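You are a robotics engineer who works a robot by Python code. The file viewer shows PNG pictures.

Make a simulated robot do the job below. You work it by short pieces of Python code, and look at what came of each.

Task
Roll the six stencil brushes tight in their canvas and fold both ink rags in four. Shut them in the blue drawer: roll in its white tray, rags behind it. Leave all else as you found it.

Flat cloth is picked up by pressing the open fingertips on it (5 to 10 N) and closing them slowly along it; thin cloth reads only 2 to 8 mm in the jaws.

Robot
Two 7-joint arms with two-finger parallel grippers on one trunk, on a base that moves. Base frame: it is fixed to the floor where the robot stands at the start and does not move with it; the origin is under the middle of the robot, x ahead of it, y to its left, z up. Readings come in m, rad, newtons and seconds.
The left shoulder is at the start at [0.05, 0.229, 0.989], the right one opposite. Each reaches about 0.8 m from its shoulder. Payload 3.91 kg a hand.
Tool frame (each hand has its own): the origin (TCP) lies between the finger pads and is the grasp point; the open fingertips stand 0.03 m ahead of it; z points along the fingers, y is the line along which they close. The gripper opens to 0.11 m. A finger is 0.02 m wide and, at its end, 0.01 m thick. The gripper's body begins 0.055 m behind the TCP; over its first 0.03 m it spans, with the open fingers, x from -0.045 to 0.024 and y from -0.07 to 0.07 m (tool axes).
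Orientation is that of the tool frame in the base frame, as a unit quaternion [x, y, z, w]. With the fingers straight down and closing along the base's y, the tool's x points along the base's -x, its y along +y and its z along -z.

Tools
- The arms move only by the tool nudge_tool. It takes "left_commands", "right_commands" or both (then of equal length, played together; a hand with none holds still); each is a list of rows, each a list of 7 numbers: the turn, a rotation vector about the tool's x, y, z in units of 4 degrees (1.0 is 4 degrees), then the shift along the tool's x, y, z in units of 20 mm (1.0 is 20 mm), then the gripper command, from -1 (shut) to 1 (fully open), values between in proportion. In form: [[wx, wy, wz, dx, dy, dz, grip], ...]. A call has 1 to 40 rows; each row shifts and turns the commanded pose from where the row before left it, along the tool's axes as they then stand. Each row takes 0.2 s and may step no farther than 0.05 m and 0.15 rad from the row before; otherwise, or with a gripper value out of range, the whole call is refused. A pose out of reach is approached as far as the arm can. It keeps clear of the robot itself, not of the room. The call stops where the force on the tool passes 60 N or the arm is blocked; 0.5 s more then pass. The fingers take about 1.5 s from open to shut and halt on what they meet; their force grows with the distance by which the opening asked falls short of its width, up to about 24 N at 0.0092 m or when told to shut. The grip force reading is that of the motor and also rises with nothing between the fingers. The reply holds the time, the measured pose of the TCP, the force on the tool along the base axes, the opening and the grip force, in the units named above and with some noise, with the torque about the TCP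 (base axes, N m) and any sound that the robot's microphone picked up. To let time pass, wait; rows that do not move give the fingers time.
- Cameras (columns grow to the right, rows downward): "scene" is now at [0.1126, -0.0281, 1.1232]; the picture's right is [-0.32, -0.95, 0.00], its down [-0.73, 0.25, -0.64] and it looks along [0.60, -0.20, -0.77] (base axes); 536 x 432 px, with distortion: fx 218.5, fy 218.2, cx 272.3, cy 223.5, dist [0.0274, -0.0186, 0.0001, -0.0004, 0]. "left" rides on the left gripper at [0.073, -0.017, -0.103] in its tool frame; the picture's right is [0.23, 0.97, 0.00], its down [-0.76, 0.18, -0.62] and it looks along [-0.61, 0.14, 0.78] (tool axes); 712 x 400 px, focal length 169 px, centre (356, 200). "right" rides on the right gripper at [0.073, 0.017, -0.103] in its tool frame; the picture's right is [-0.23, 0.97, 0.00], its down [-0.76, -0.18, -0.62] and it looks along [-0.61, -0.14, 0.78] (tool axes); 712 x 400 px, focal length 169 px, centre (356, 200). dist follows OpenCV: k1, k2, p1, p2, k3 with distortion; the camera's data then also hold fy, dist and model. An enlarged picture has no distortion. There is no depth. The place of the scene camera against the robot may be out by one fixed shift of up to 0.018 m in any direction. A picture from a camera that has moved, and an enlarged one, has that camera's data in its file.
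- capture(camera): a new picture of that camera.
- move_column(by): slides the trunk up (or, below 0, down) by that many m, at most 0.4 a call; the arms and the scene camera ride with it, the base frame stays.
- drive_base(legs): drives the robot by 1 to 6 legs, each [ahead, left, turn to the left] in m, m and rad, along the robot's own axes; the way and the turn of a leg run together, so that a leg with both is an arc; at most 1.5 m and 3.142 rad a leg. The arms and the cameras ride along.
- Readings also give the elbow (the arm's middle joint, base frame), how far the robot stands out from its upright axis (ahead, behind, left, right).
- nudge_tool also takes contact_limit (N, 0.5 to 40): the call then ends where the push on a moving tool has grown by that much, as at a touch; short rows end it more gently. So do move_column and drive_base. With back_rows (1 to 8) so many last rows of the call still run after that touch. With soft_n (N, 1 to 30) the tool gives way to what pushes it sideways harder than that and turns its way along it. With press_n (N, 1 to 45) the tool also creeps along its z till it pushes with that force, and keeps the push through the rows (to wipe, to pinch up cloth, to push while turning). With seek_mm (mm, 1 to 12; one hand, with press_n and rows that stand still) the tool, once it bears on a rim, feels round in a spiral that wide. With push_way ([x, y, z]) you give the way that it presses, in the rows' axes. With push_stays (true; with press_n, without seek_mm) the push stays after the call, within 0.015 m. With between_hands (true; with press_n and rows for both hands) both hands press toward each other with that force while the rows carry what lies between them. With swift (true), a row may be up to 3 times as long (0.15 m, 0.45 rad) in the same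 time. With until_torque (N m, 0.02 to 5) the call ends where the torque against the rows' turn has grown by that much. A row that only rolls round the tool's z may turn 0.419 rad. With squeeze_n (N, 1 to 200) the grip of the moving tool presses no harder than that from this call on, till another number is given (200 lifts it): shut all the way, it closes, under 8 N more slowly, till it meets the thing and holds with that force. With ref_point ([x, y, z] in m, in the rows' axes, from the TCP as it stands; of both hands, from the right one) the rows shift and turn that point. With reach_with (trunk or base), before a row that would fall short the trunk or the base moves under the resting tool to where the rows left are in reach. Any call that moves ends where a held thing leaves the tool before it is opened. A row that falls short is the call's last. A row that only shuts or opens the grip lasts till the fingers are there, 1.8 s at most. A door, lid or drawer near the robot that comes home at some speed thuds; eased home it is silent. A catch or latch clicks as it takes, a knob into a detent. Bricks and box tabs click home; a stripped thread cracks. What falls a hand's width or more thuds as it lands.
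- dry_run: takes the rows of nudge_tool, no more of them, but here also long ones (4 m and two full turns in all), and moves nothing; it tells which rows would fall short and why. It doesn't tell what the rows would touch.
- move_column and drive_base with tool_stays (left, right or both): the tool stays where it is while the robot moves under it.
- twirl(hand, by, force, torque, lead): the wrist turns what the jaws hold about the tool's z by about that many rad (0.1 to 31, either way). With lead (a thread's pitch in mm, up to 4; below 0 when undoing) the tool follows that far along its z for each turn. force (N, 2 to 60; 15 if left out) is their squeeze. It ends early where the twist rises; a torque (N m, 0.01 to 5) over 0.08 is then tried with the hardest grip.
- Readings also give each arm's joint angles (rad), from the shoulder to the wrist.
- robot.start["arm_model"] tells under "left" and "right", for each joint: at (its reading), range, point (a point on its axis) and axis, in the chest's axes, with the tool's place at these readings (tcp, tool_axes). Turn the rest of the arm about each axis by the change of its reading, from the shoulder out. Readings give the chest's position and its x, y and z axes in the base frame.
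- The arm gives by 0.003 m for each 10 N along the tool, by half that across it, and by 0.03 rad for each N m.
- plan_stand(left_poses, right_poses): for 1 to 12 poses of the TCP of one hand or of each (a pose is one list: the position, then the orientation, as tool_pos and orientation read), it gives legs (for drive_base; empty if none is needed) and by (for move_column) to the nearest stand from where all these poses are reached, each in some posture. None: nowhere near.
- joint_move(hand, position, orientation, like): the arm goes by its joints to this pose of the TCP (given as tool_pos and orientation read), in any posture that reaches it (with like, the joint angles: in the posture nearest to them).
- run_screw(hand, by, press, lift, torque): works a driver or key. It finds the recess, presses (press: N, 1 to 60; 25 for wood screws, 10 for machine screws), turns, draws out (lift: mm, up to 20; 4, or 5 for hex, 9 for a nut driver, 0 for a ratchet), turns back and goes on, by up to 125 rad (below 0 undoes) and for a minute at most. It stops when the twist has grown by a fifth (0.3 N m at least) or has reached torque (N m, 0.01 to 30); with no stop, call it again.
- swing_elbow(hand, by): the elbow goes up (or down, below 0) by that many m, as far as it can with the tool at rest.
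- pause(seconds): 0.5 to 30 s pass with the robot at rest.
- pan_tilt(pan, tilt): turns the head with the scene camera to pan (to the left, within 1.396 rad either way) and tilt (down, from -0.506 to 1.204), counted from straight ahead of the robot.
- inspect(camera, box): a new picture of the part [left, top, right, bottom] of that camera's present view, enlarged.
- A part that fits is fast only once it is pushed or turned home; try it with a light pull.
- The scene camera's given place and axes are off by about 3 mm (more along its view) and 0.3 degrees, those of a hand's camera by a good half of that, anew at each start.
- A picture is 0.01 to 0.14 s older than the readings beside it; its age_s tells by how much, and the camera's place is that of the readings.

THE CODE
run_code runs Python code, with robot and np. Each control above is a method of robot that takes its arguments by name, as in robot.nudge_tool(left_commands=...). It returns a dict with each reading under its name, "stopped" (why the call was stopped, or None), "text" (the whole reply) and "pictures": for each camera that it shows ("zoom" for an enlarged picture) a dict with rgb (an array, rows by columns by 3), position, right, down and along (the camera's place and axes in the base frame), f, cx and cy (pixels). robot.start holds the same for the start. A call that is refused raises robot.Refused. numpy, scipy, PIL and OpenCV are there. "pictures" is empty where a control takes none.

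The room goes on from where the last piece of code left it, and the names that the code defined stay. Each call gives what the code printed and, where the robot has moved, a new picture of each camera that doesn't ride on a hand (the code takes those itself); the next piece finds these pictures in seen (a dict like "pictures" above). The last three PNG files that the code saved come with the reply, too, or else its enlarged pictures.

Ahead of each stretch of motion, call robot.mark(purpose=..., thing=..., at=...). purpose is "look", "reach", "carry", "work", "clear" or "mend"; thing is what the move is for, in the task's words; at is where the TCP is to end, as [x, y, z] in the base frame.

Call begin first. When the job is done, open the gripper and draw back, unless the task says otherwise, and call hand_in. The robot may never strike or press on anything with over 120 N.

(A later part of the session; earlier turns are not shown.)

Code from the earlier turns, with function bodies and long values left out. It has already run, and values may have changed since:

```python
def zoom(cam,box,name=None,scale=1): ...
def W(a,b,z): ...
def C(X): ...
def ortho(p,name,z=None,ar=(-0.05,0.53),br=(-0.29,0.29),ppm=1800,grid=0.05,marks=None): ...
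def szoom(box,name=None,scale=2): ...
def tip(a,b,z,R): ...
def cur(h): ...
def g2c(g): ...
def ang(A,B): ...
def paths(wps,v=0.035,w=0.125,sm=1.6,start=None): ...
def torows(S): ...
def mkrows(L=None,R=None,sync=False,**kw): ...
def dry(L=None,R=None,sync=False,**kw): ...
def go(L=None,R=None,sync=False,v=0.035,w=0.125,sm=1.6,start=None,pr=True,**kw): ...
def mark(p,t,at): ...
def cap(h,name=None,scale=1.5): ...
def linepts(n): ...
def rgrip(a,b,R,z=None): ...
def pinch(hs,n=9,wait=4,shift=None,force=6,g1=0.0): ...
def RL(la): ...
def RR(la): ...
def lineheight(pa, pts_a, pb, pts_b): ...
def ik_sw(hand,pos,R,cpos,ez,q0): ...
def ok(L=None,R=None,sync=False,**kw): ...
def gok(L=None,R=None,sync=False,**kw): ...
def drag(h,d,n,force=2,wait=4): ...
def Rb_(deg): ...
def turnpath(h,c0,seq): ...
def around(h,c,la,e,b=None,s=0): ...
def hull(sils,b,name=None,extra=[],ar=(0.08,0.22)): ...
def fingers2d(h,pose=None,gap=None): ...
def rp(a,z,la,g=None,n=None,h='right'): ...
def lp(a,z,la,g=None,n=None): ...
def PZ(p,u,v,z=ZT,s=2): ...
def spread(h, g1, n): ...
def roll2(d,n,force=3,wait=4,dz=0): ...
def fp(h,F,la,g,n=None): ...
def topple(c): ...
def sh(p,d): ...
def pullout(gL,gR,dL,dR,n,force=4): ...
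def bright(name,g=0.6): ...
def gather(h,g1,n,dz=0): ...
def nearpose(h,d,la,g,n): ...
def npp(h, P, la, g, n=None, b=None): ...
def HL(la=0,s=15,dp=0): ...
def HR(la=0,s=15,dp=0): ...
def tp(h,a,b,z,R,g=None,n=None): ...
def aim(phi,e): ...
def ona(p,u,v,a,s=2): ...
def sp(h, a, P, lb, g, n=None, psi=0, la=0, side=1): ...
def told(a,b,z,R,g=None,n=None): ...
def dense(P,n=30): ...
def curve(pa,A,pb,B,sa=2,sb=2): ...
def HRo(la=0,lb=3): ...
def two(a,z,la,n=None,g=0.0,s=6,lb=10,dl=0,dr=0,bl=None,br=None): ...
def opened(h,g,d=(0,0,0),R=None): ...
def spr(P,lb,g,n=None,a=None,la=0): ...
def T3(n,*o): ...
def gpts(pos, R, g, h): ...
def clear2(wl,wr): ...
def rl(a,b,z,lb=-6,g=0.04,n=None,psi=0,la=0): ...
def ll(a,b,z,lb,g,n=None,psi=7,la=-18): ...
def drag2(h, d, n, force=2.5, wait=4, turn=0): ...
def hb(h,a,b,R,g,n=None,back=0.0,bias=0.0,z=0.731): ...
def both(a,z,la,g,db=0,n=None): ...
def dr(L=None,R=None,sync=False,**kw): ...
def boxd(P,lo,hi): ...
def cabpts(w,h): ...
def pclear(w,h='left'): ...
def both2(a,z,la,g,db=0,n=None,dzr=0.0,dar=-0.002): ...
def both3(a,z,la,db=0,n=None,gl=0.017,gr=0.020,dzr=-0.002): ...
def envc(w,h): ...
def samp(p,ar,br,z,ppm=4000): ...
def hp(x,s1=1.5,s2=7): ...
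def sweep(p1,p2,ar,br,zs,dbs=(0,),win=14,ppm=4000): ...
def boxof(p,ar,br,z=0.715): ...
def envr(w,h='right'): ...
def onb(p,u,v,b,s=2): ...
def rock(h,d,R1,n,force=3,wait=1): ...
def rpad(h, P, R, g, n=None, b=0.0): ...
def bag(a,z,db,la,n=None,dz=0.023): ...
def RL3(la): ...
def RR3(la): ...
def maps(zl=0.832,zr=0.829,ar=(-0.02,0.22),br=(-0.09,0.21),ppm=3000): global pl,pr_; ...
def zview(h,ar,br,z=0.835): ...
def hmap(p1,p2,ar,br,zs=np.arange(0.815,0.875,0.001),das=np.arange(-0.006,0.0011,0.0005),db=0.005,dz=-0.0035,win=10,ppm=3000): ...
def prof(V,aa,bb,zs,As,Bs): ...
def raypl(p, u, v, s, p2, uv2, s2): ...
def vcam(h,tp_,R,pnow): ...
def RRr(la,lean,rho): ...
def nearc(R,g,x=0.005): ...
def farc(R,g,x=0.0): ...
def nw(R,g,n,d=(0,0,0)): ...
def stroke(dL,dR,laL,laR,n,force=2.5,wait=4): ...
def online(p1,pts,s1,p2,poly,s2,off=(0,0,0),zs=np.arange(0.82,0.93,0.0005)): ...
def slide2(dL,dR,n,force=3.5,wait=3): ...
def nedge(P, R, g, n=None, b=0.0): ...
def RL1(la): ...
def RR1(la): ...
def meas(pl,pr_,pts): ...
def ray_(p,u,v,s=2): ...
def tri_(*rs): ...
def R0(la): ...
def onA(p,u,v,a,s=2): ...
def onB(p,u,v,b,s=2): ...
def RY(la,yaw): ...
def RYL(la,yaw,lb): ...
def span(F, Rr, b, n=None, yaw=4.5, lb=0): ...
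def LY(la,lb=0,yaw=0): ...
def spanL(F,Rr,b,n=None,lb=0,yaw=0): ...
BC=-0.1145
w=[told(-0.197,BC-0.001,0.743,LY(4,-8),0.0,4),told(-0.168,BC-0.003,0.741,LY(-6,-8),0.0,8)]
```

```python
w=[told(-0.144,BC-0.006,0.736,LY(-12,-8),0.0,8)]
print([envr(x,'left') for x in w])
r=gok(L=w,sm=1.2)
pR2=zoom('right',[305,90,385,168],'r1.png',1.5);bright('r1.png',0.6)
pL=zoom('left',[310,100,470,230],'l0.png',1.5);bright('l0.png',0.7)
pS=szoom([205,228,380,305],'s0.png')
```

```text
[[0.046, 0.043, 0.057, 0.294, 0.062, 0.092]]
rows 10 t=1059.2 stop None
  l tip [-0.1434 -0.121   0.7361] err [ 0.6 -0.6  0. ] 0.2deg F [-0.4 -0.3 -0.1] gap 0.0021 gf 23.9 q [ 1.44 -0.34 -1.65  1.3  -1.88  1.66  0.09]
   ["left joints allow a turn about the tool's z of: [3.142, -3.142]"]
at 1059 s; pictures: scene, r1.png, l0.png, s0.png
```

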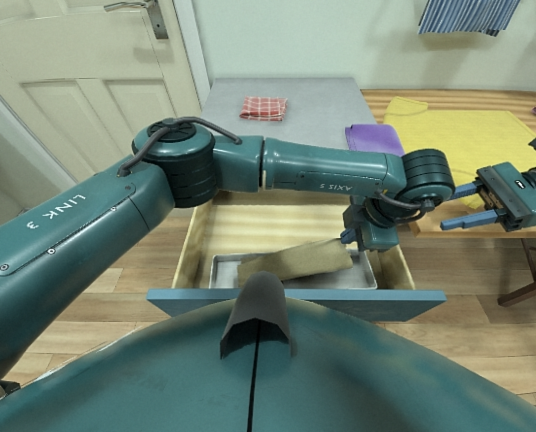

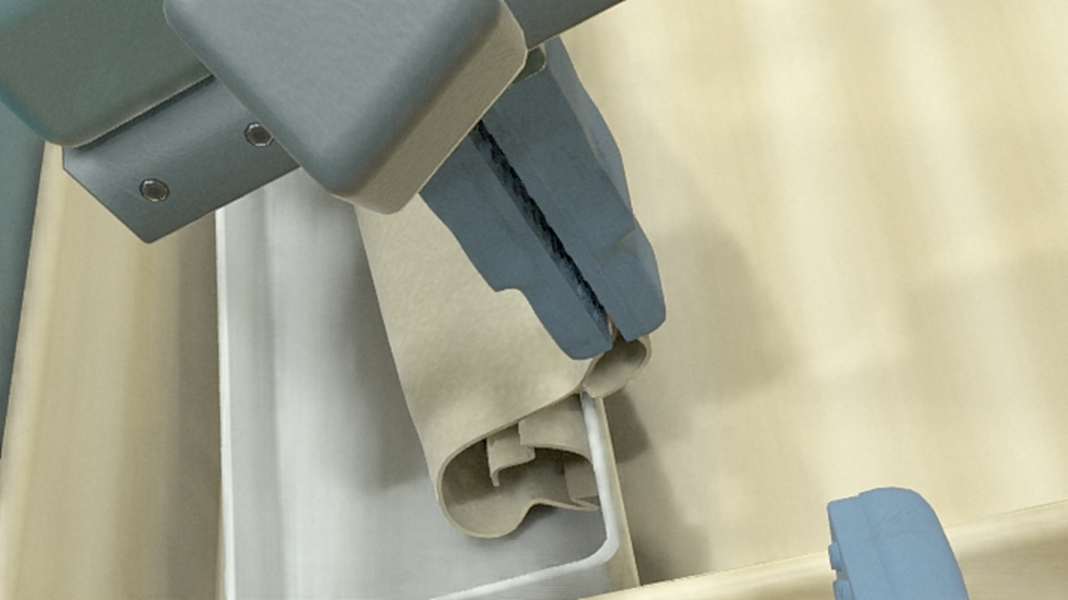

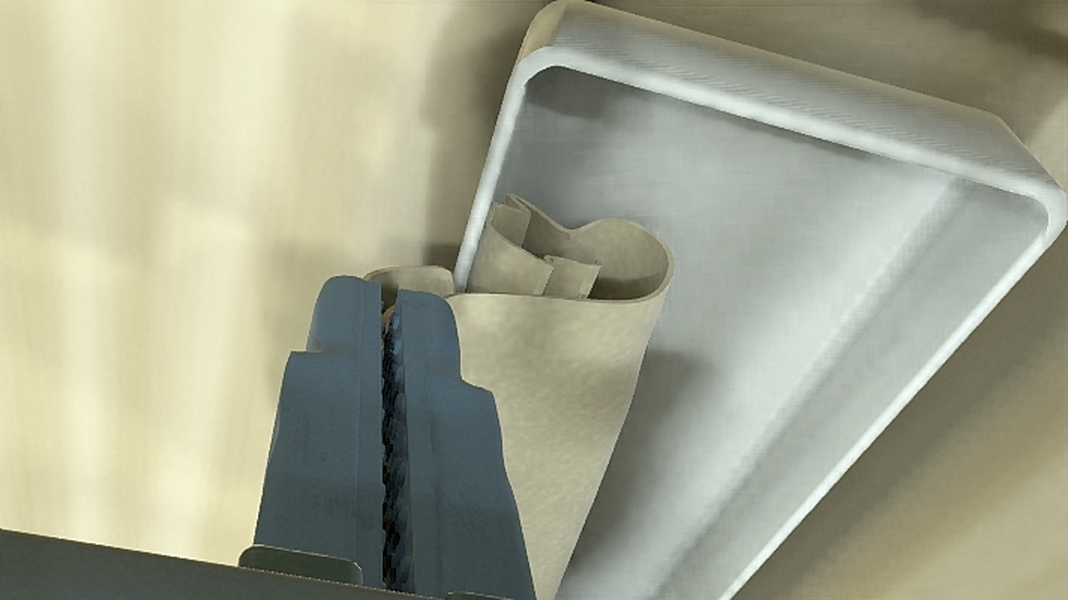

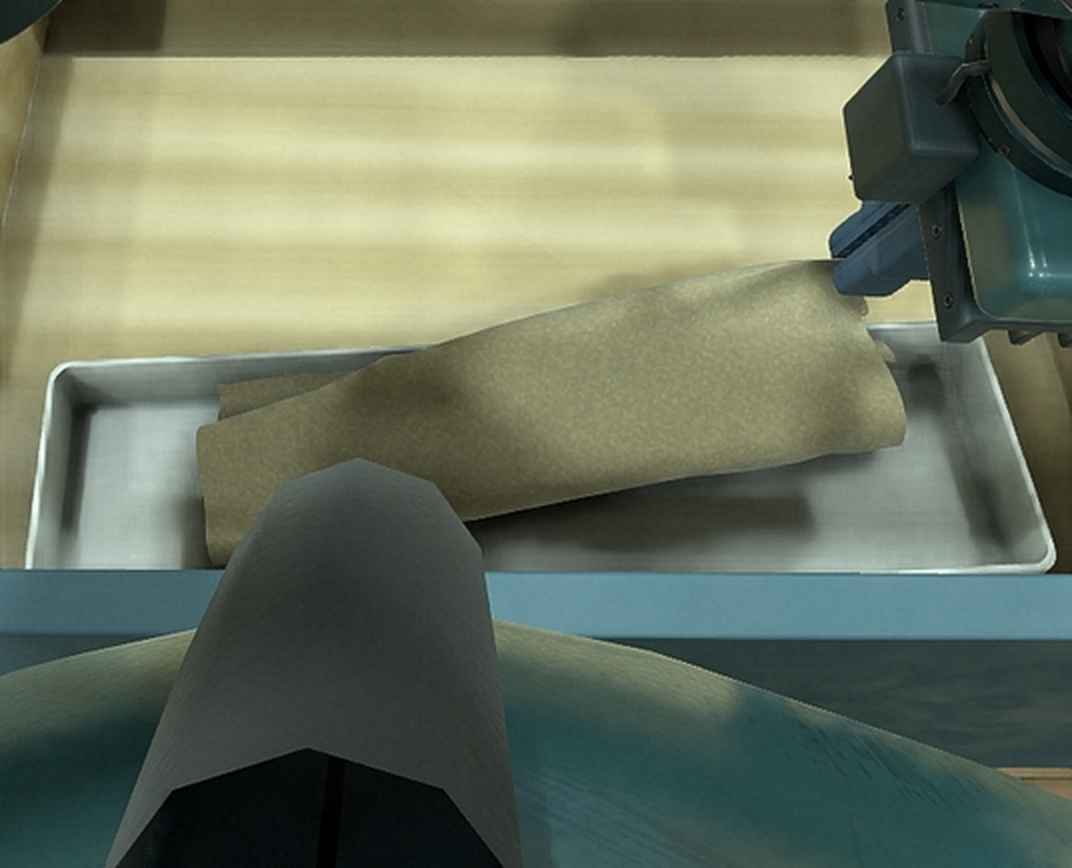

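```python
w=[told(-0.138,BC-0.006,0.724,LY(-8,-7),0.0,3),told(-0.139,BC-0.006,0.711,LY(-2,-6),0.0,4)]
w2=[told(-0.139,BC-0.006,0.711,LY(-2,-6),0.012,3),told(-0.139,BC-0.004,0.745,LY(0,-4),0.014,5)]
print([envr(x,'left') for x in w+w2])
r=gok(L=w,sm=1.2)
mark('clear','hem of the canvas',w2[-1][0])
r=gok(L=w2,sm=1.0)
pR2=zoom('right',[305,90,385,168],'r1.png',1.5);bright('r1.png',0.6)
pL=zoom('left',[300,100,470,250],'l0.png',1.5);bright('l0.png',0.7)
pS=szoom([205,228,380,305],'s0.png')
```

```text
[[0.056, 0.049, 0.055, 0.292, 0.053, 0.08], [0.063, 0.053, 0.049, 0.289, 0.046, 0.072], [0.063, 0.053, 0.049, 0.289, 0.046, 0.072], [0.075, 0.077, 0.074, 0.289, 0.081, 0.069]]
rows 9 t=1061.7 stop None
  l tip [-0.1387 -0.1196  0.7105] err [ 0.3  0.9 -0.5] 0.1deg F [ 0.9 -0.6  1. ] gap 0.0021 gf 23.8 q [ 1.36 -0.31 -1.62  1.18 -1.8   1.61 -0.07]
   ["left joints allow a turn about the tool's z of: [2.793, -3.142]"]
rows 9 t=1064.2 stop None
  l tip [-0.1393 -0.1186  0.7456] err [-0.5 -0.1  0.6] 0.3deg F [-0.1 -0.8  0. ] gap 0.0128 gf 0.0 q [ 1.42 -0.28 -1.56  1.23 -1.74  1.65 -0.07]
   ["left joints allow a turn about the tool's z of: [2.793, -3.142]"]
at 1064 s; pictures: scene, r1.png, l0.png, s0.png
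```

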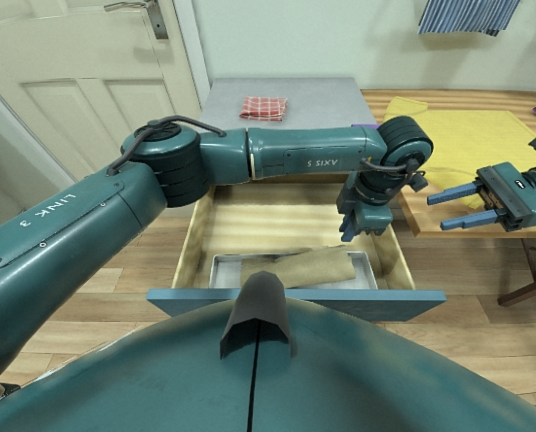

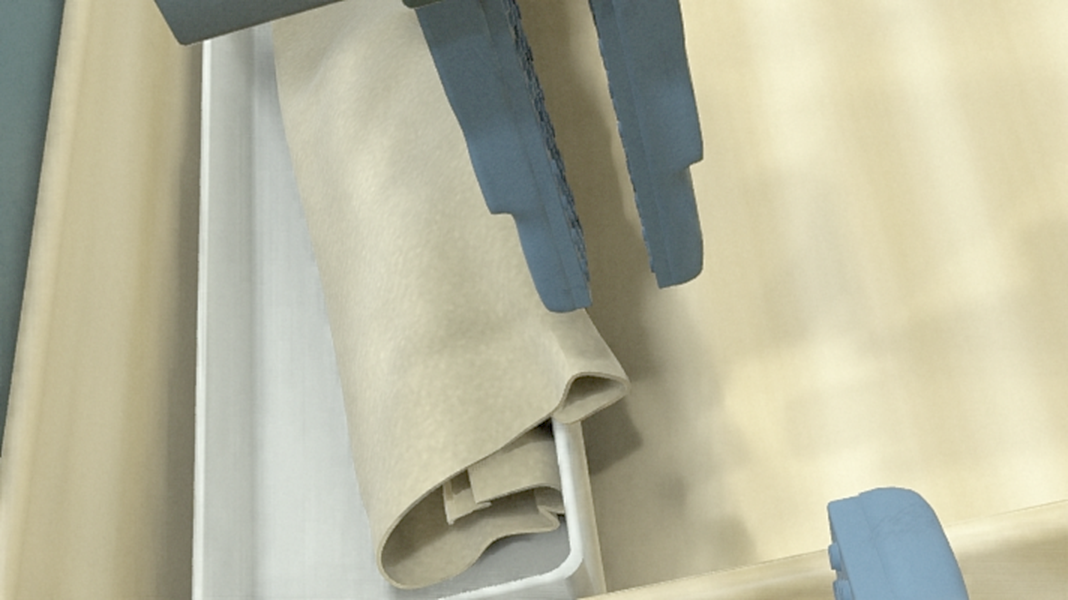

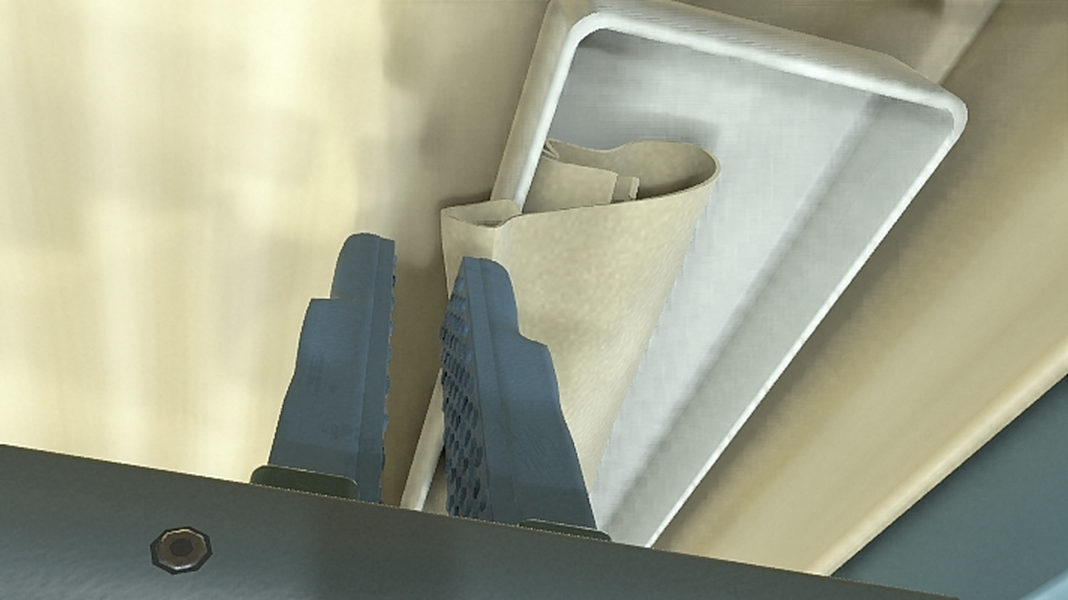

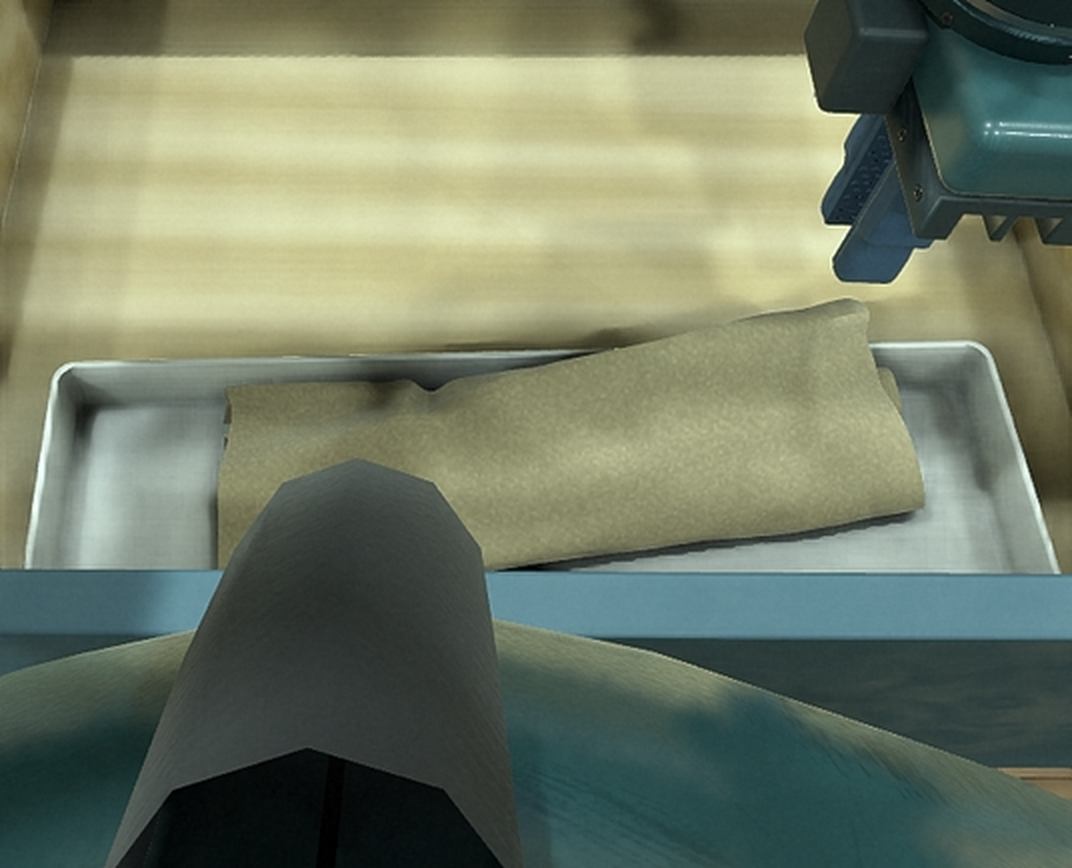

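```python
pLa=zoom('left',[290,90,420,260],'l0.png',1.5);bright('l0.png',0.7)
pRa=zoom('right',[305,60,385,168],'r1.png',1.5);bright('r1.png',0.7)
ortho(pS,'o1.png',z=0.716,ar=(-0.26,-0.13),br=(-0.19,0.19),ppm=3000,grid=0.02)
for nm,a_,b_ in [('curl tip',(628,385),(443,212)),('curl top',(578,376),(497,226)),('rim hem',(556,416),(520,205)),('front',(381,555),(719,168))]:
    print(nm,tri_(ray_(pR2,*a_,1.5),ray_(pL,*b_,1.5)))
```

```text
curl tip (array([-0.1434, -0.1259,  0.7213]), [0.0004, 0.0004])
curl top (array([-0.1538, -0.1316,  0.7334]), [0.0012, 0.0012])
rim hem (array([-0.1602, -0.1337,  0.725 ]), [0.0003, 0.0003])
front (array([-0.2087, -0.1473,  0.7088]), [0.0005, 0.0005])
at 1064 s; pictures: l0.png, r1.png, o1.png
```

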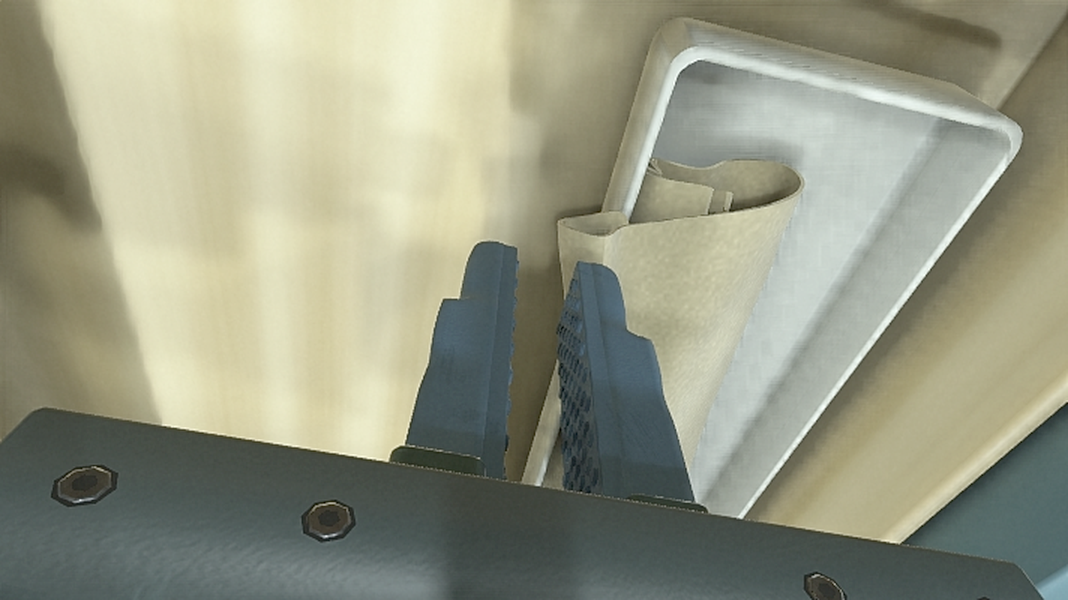

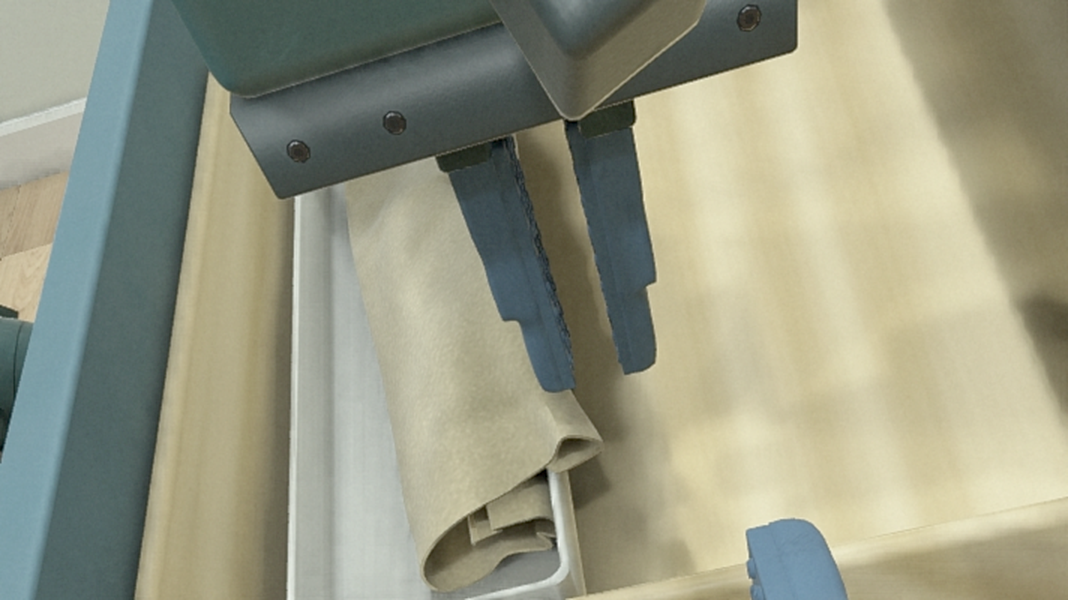

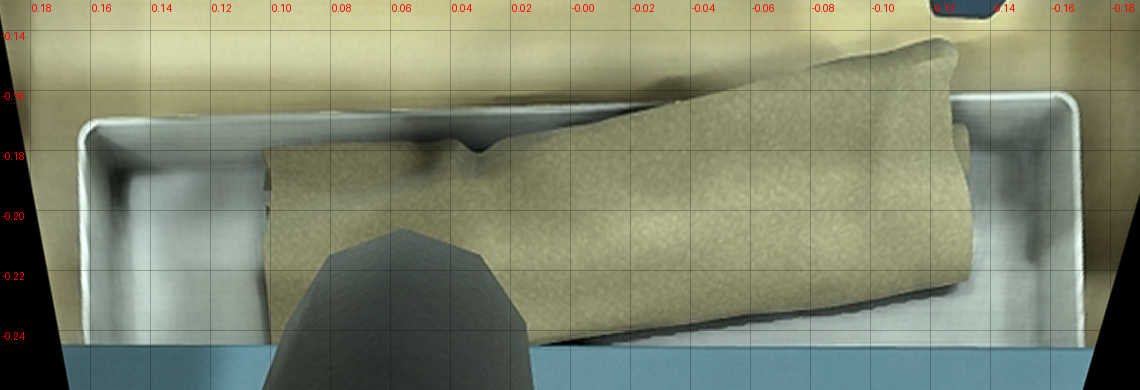

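```python
BLp=-0.008;BRp=-0.100;BRc=-0.082
def spanR(F,Rr,b,n=None,lb=-25,yaw=0):
    d=np.array(Rr)-np.array(F);g=float(np.hypot(*d));la=float(np.degrees(np.arctan2(-d[1],d[0])))
    m=(np.array(F)+np.array(Rr))/2
    return told(m[0],b,m[1],RYL(la,yaw,lb),g,n)
wl_wait=told(-0.19,BLp+0.02,0.765,LY(5,28),0.0)
wl_press=told(-0.18,BLp,0.722,LY(5,28),0.0)
wl_press2=told(-0.225,BLp,0.722,LY(12,28),0.0)
wl_clamp=told(-0.215,BLp,0.696,LY(14,28),0.064)
wr_pre=spanR((-0.162,0.735),(-0.135,0.724),BRp,None,-27)
wr_p=spanR((-0.162,0.719),(-0.137,0.708),BRp,None,-27)
wr_pull=told(-0.128,BRp,0.722,RYL(5,0,-27),0.0)
wr_clamp=told(-0.218,BRc,0.692,RYL(14,0,-27),0.064)
for a_,b_ in((wl_wait,wr_pre),(wl_wait,wr_p),(wl_press,wr_pull),(wl_press2,wr_pull),(wl_press2,wr_clamp),(wl_clamp,wr_clamp)):
    print(clear2(a_,b_),envr(a_,'left'),envr(b_))
print(dr(L=[told(-0.16,-0.06,0.765,LY(3,10),0.0),wl_wait,wl_press,wl_press2,wl_clamp]))
print(dr(R=[told(-0.145,-0.19,0.80,RYL(10,0,-45),0.03),wr_pre,wr_p,wr_pull,wr_clamp]))
```

```text
(0.069, 0.069, 0.097) [0.047, 0.057, 0.208, 0.12, 0.264, 0.113] [0.089, 0.084, 0.023, 0.284, 0.065, 0.032]
(0.081, 0.081, 0.102) [0.047, 0.057, 0.208, 0.12, 0.264, 0.113] [0.088, 0.08, 0.014, 0.28, 0.056, 0.029]
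(0.029, 0.029, 0.078) [0.031, 0.027, 0.188, 0.118, 0.237, 0.1] [0.083, 0.073, 0.024, 0.289, 0.067, 0.048]
(0.04, 0.04, 0.1) [0.006, 0.021, 0.188, 0.116, 0.235, 0.131] [0.083, 0.073, 0.024, 0.289, 0.067, 0.048]
(0.023, 0.023, 0.062) [0.006, 0.021, 0.188, 0.116, 0.235, 0.131] [0.005, 0.0, 0.024, 0.261, 0.068, 0.118]
(0.012, 0.012, 0.056) [0.008, 0.0, 0.178, 0.104, 0.227, 0.115] [0.005, 0.0, 0.024, 0.261, 0.068, 0.118]
(10, 'OK')
(14, 'right hand would fall short: row 6, 7, 8, 10, 11, 12, 13, 14 (row 6: the arm would meet the other arm; short by 0.006 m and 0.017 rad; the last pose is in reach with the trunk moved by 0.1 m; with reach_with the robot looks for a place from which the rows are ')
at 1064 s; pictures: scene
```

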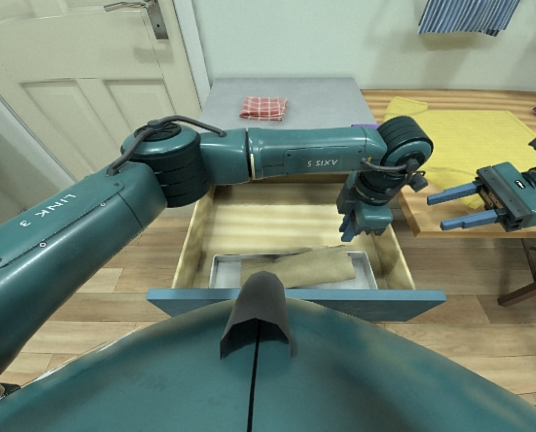

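```python
wl=[told(-0.16,-0.06,0.768,LY(3,10),0.0,4),wl_wait+(5,),wl_wait+(6,)]
p,Rm=cur('right')
wr=[(p,Rm,0.05,4),told(-0.146,-0.19,0.803,RYL(10,0,-45),0.035,5),wr_pre+(6,)]
print(dr(L=wl,R=wr,sync=True),envr(wr[1]))
mark('reach','hem of the canvas',wr[-1][0])
r=gok(L=wl,R=wr,sync=True,sm=1.3)
pR=zoom('right',[270,90,440,230],'r0.png',1.5);bright('r0.png',0.7)
pL=zoom('left',[290,40,470,230],'l0.png',1.5);bright('l0.png',0.7)
pS=szoom([205,228,380,305],'s0.png')
```

```text
(17, 'OK') [0.096, 0.088, 0.02, 0.389, 0.038, 0.068]
rows 17 t=1068.1 stop None
  l tip [-0.1903  0.0117  0.7645] err [-0.3 -0.4 -0.5] 0.2deg F [-0.1 -0.4  0.2] gap 0.0000 gf 18.8 q [ 1.16  0.52 -1.32  2.1  -1.75  1.29 -0.05]
  r tip [-0.1483 -0.1     0.7298] err [0.2 0.  0.3] 0.1deg F [-1.1 -0.4  0.7] gap 0.0286 gf 0.1 q [ 1.28  0.92 -1.51  1.82 -1.19  1.31 -0.68]
   ["left joints allow a turn about the tool's z of: [2.967, -3.142]", "right joints allow a turn about the tool's z of: [4.014, -2.269]"]
at 1068 s; pictures: scene, r0.png, l0.png, s0.png
```

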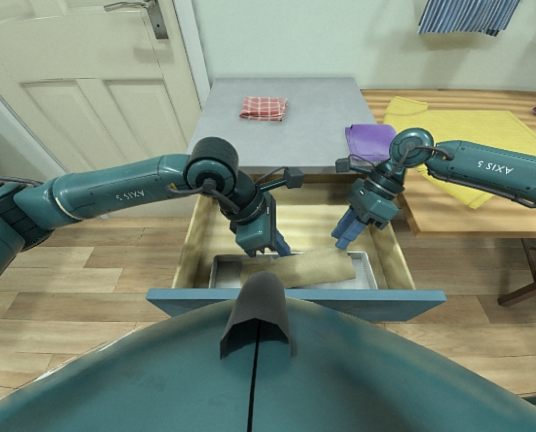

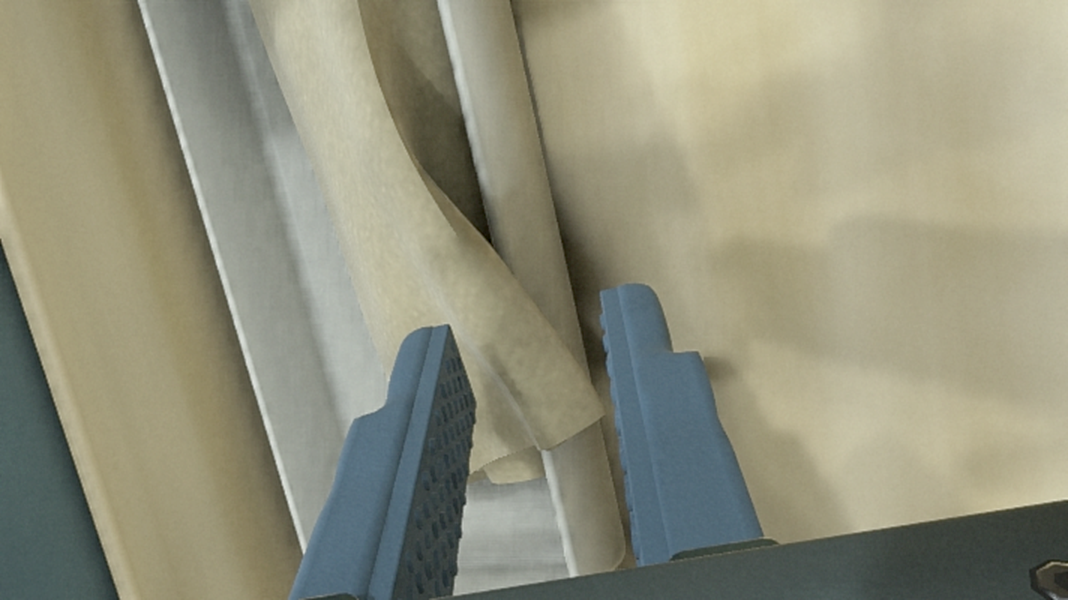

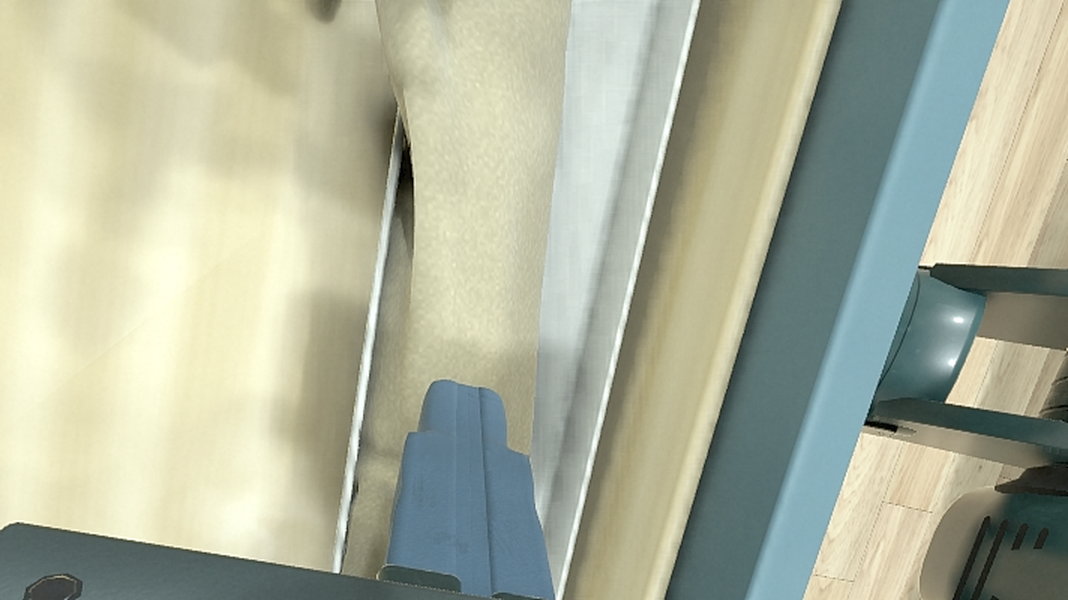

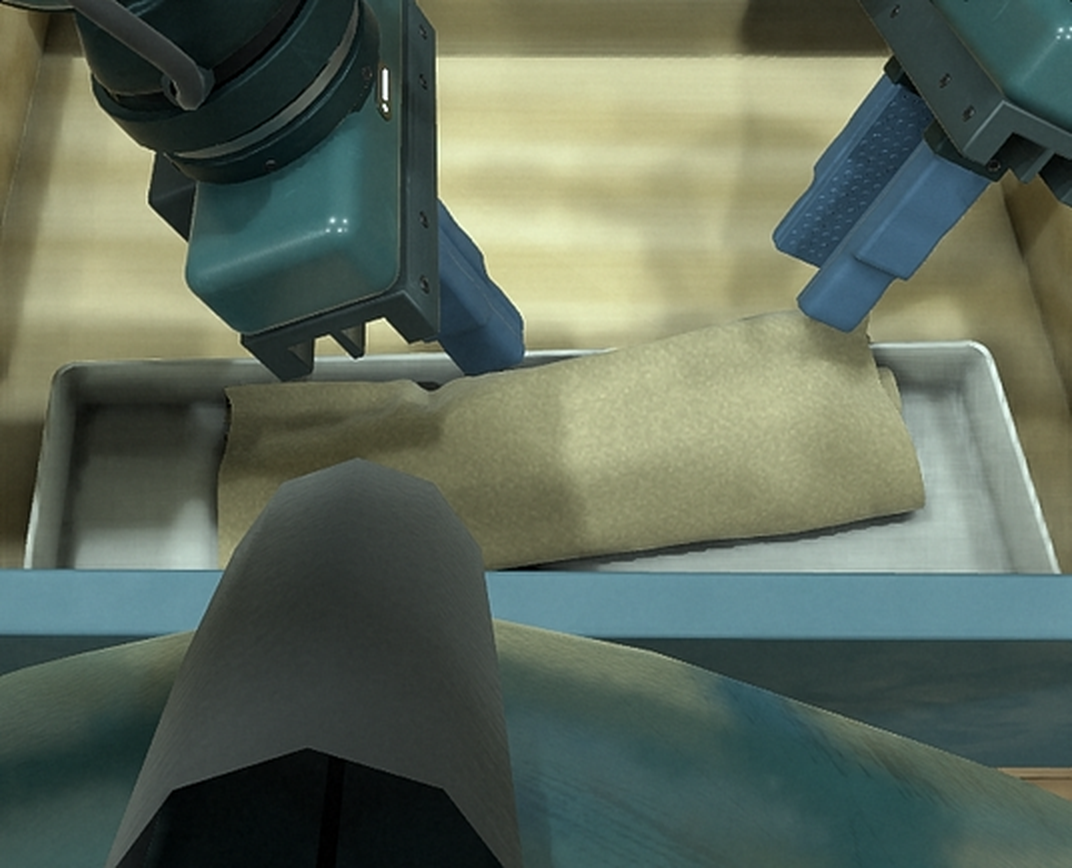

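```python
pRb=zoom('right',[280,20,400,150],'r1.png',1.5);bright('r1.png',0.55)
pLb=zoom('left',[330,10,430,160],'l1.png',1.5);bright('l1.png',0.6)
print(C(pRb['position']),C(pLb['position']),C(pS['position']))
for z in (0.712,0.72,0.728):
    print(z,'R',[PZ(pR,u,v,z-0.004,1.5)[:2].round(4).tolist() for u,v in[(360,0),(385,100),(425,170),(490,240),(605,415),(548,448)]])
    print(z,'L',[PZ(pL,u,v,z,1.5)[:2].round(4).tolist() for u,v in[(410,280),(413,200),(408,130),(398,100),(378,10)]])
    print(z,'S',[PZ(pS,u,v,z,2)[:2].round(4).tolist() for u,v in[(470,376),(540,365),(600,351),(680,333),(760,314)]])
```

```text
[-0.0753 -0.095   0.8642] [-0.1603  0.0098  0.9135] [-0.4005  0.0363  1.1397]
0.712 R [[-0.1886, -0.0102], [-0.188, -0.033], [-0.181, -0.0514], [-0.1671, -0.0715], [-0.1461, -0.1172], [-0.1631, -0.1235]]
0.712 L [[-0.1745, -0.0314], [-0.1706, -0.0571], [-0.165, -0.0777], [-0.1602, -0.0854], [-0.1494, -0.1084]]
0.712 S [[-0.1728, 0.0164], [-0.1684, -0.0087], [-0.1627, -0.0307], [-0.1552, -0.0604], [-0.1471, -0.0907]]
0.72 R [[-0.1828, -0.0145], [-0.1822, -0.0362], [-0.1756, -0.0536], [-0.1624, -0.0727], [-0.1425, -0.1161], [-0.1586, -0.122]]
0.72 L [[-0.1739, -0.0298], [-0.1702, -0.0544], [-0.1648, -0.0742], [-0.1602, -0.0816], [-0.1499, -0.1037]]
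0.72 S [[-0.1771, 0.0168], [-0.1727, -0.0079], [-0.1671, -0.0294], [-0.1598, -0.0586], [-0.1519, -0.0884]]
0.728 R [[-0.177, -0.0189], [-0.1765, -0.0393], [-0.1702, -0.0559], [-0.1577, -0.0739], [-0.1389, -0.1149], [-0.1541, -0.1206]]
0.728 L [[-0.1733, -0.0282], [-0.1698, -0.0518], [-0.1646, -0.0707], [-0.1602, -0.0778], [-0.1503, -0.099]]
0.728 S [[-0.1814, 0.0172], [-0.1771, -0.0071], [-0.1716, -0.0282], [-0.1644, -0.0568], [-0.1566, -0.086]]
at 1068 s; pictures: r1.png, l1.png
```

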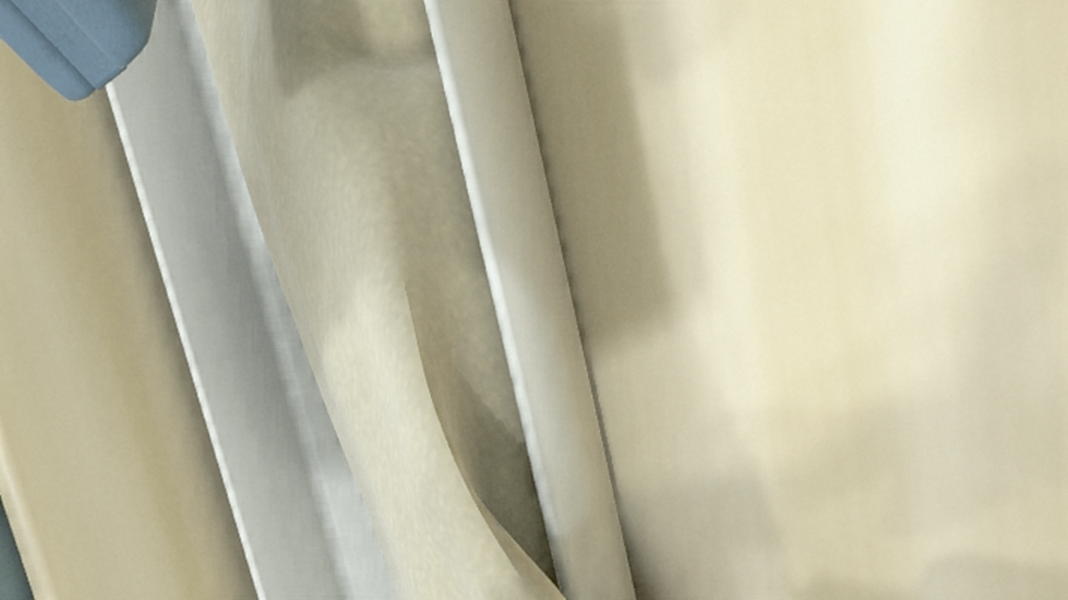

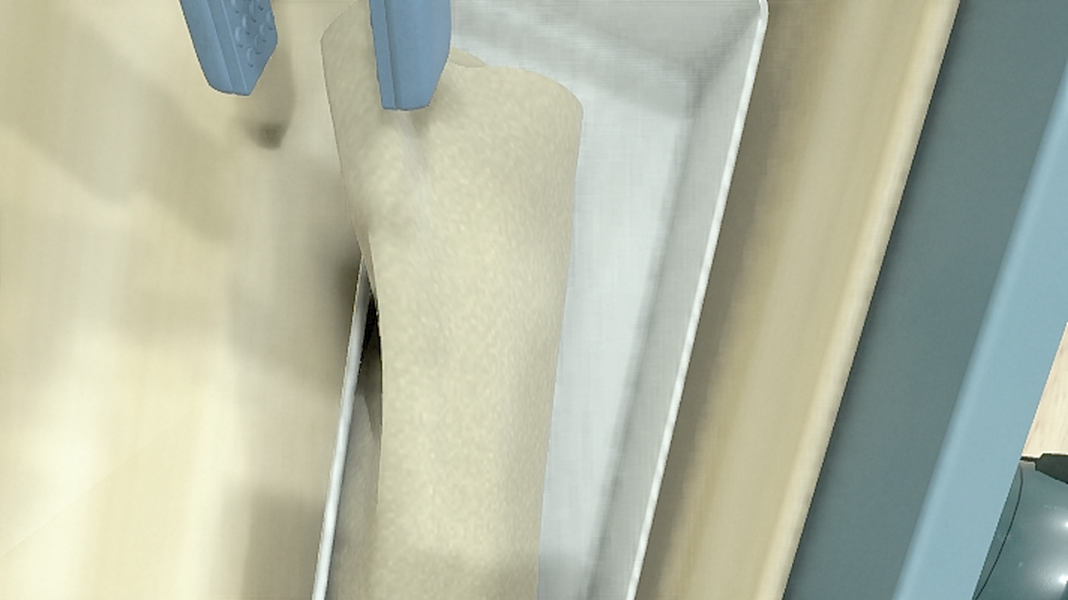

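```python
BRp=-0.084
w=[spanR((-0.184,0.737),(-0.146,0.730),BRp,4,-20),spanR((-0.186,0.7175),(-0.148,0.7145),BRp,5,-18)]
w2=[spanR((-0.178,0.7165),(-0.158,0.7160),BRp,5,-18),told(-0.169,BRp,0.7168,RYL(2,0,-18),0.0,6),told(-0.169,BRp,0.7168,RYL(2,0,-18),0.0,2)]
print([(envr(x),clear2(wl_wait,x)) for x in w+w2])
r=gok(R=w,sm=1.2)
pR=zoom('right',[290,110,420,220],'r0.png',1.5);bright('r0.png',0.7)
pLb=zoom('left',[330,10,430,130],'l1.png',1.5);bright('l1.png',0.7)
```

```text
[([0.059, 0.061, 0.053, 0.257, 0.1, 0.075], (0.026, 0.026, 0.082)), ([0.044, 0.038, 0.051, 0.248, 0.099, 0.088], (0.026, 0.026, 0.089)), ([0.039, 0.032, 0.052, 0.249, 0.1, 0.095], (0.026, 0.026, 0.089)), ([0.039, 0.033, 0.052, 0.249, 0.1, 0.095], (0.026, 0.026, 0.089)), ([0.039, 0.033, 0.052, 0.249, 0.1, 0.095], (0.026, 0.026, 0.089))]
rows 11 t=1070.8 stop None
  r tip [-0.1677 -0.0837  0.7158] err [-0.6  0.2 -0.2] 0.5deg F [-1.  -0.3  0.6] gap 0.0389 gf 0.0 q [ 1.31  0.93 -1.58  2.12 -1.62  1.2  -0.39]
   ["right joints allow a turn about the tool's z of: [3.316, -2.618]"]
at 1071 s; pictures: scene, r0.png, l1.png
```

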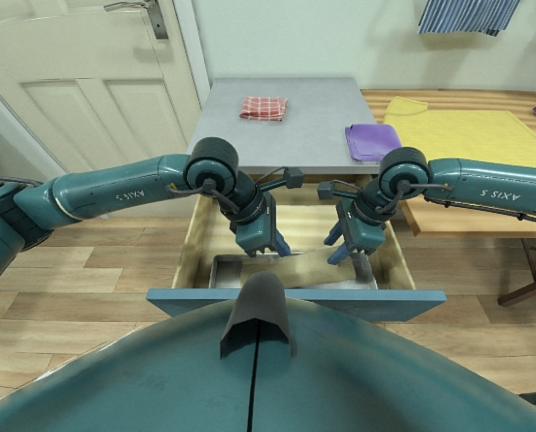

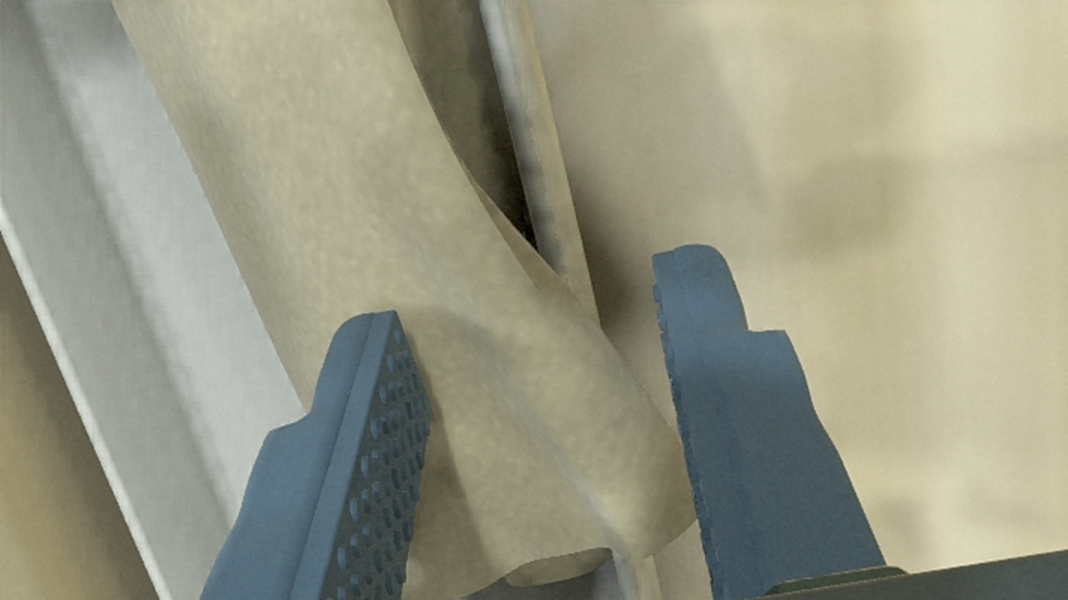

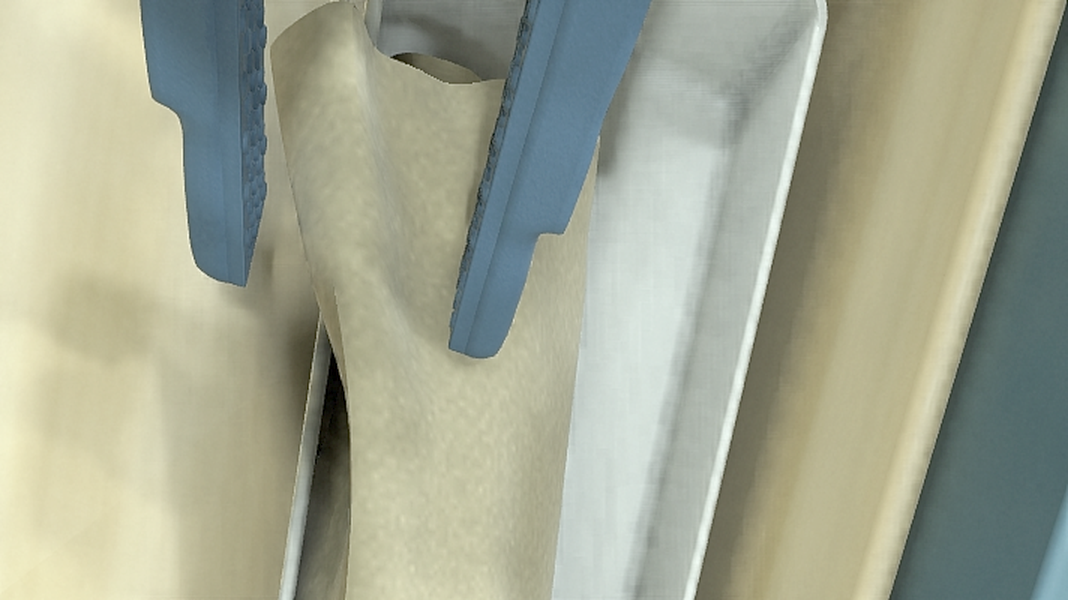

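```python
w2=[spanR((-0.178,0.7150),(-0.157,0.7155),BRp,5,-16),told(-0.168,BRp,0.7155,RYL(-1,0,-16),0.0,6),told(-0.168,BRp,0.7155,RYL(-1,0,-16),0.0,2)]
mark('work','hem of the canvas',W(-0.14,BRp,0.75))
r=gok(R=w2,sm=1.0,squeeze_n=20)
pR=zoom('right',[290,110,420,220],'r0.png',1.5);bright('r0.png',0.7)
pLb=zoom('left',[330,10,430,130],'l1.png',1.5);bright('l1.png',0.7)
```

```text
rows 14 t=1073.6 stop None
  r tip [-0.1679 -0.0842  0.7157] err [-0.1 -0.1  0.3] 0.5deg F [-1.2 -0.2  0.9] gap 0.0027 gf 23.7 q [ 1.32  0.93 -1.6   2.21 -1.77  1.2  -0.29]
   ["right joints allow a turn about the tool's z of: [3.316, -2.618]"]
at 1074 s; pictures: scene, r0.png, l1.png
```

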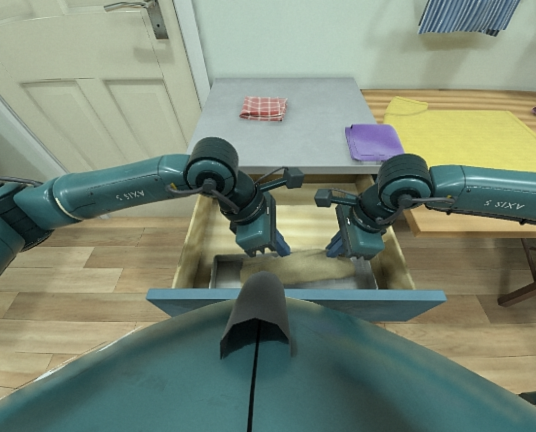

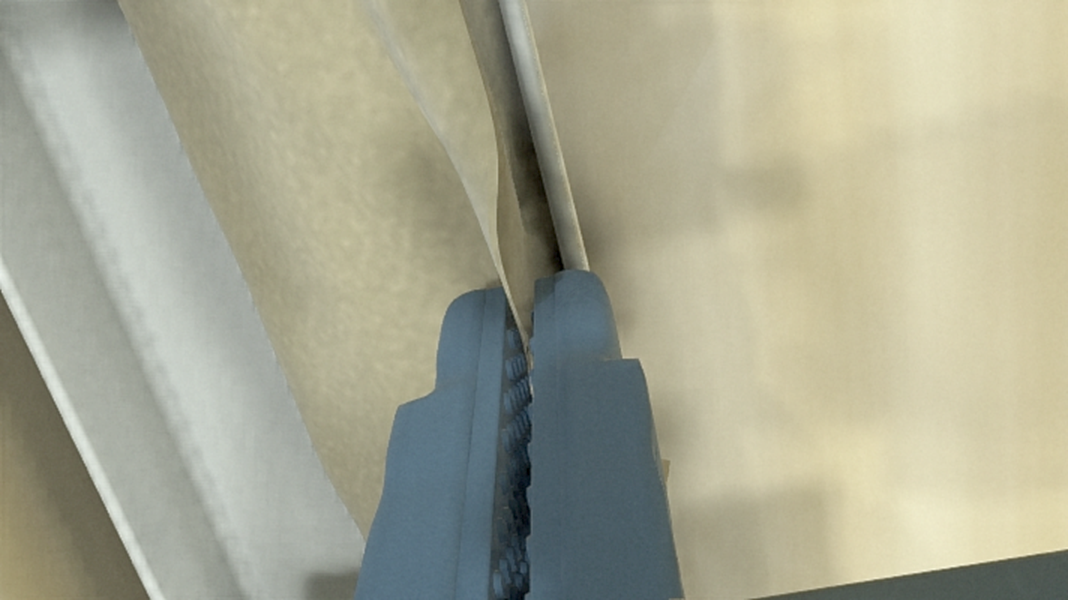

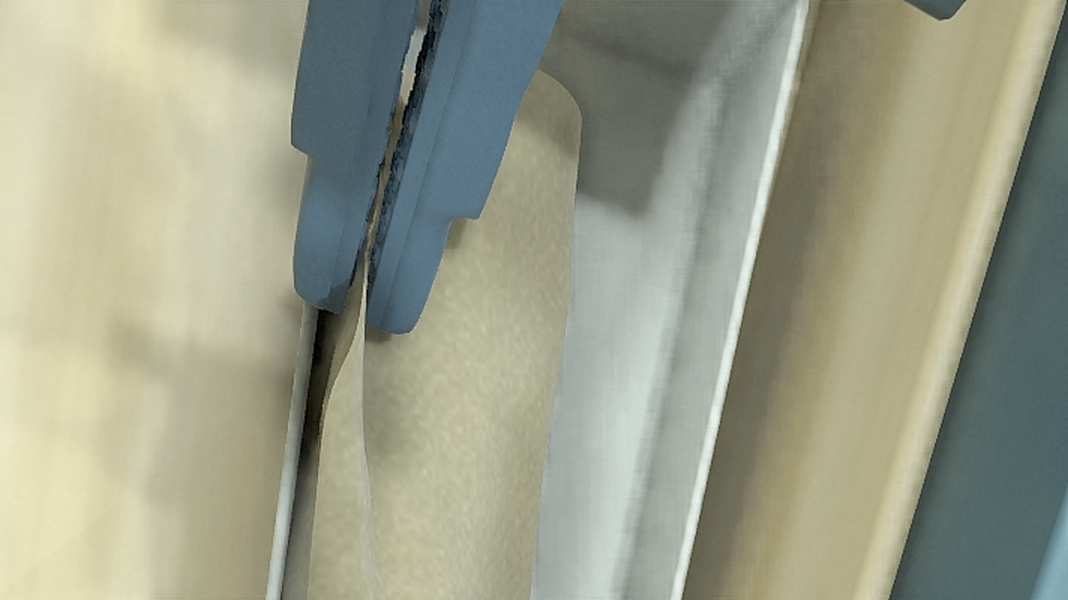

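```python
w=[told(-0.162,BRp,0.729,RYL(-3,0,-19),0.0,3),told(-0.120,BRp+0.002,0.729,RYL(-6,0,-24),0.0,11)]
print([(envr(x),clear2(wl_wait,x)) for x in w])
r=gok(R=w,sm=1.3)
pR=zoom('right',[240,60,420,230],'r0.png',1.5);bright('r0.png',0.7)
pL=zoom('left',[290,10,450,230],'l0.png',1.5);bright('l0.png',0.7)
pS=szoom([205,228,380,305]);ortho(pS,'o1.png',z=0.716,ar=(-0.25,-0.10),br=(-0.19,0.19),ppm=3000,grid=0.02)
```

```text
[([0.04, 0.037, 0.054, 0.256, 0.102, 0.096], (0.024, 0.024, 0.086)), ([0.078, 0.068, 0.048, 0.267, 0.093, 0.057], (0.036, 0.036, 0.093))]
rows 16 t=1077.3 stop None
  r tip [-0.1202 -0.0822  0.728 ] err [-0.2 -0.2 -1. ] 0.2deg F [-1.4 -0.3  0.6] gap 0.0025 gf 24.2 q [ 1.31  0.97 -1.56  2.1  -1.71  1.05 -0.48]
   ["right joints allow a turn about the tool's z of: [3.491, -2.443]"]
at 1077 s; pictures: scene, r0.png, l0.png, o1.png
```

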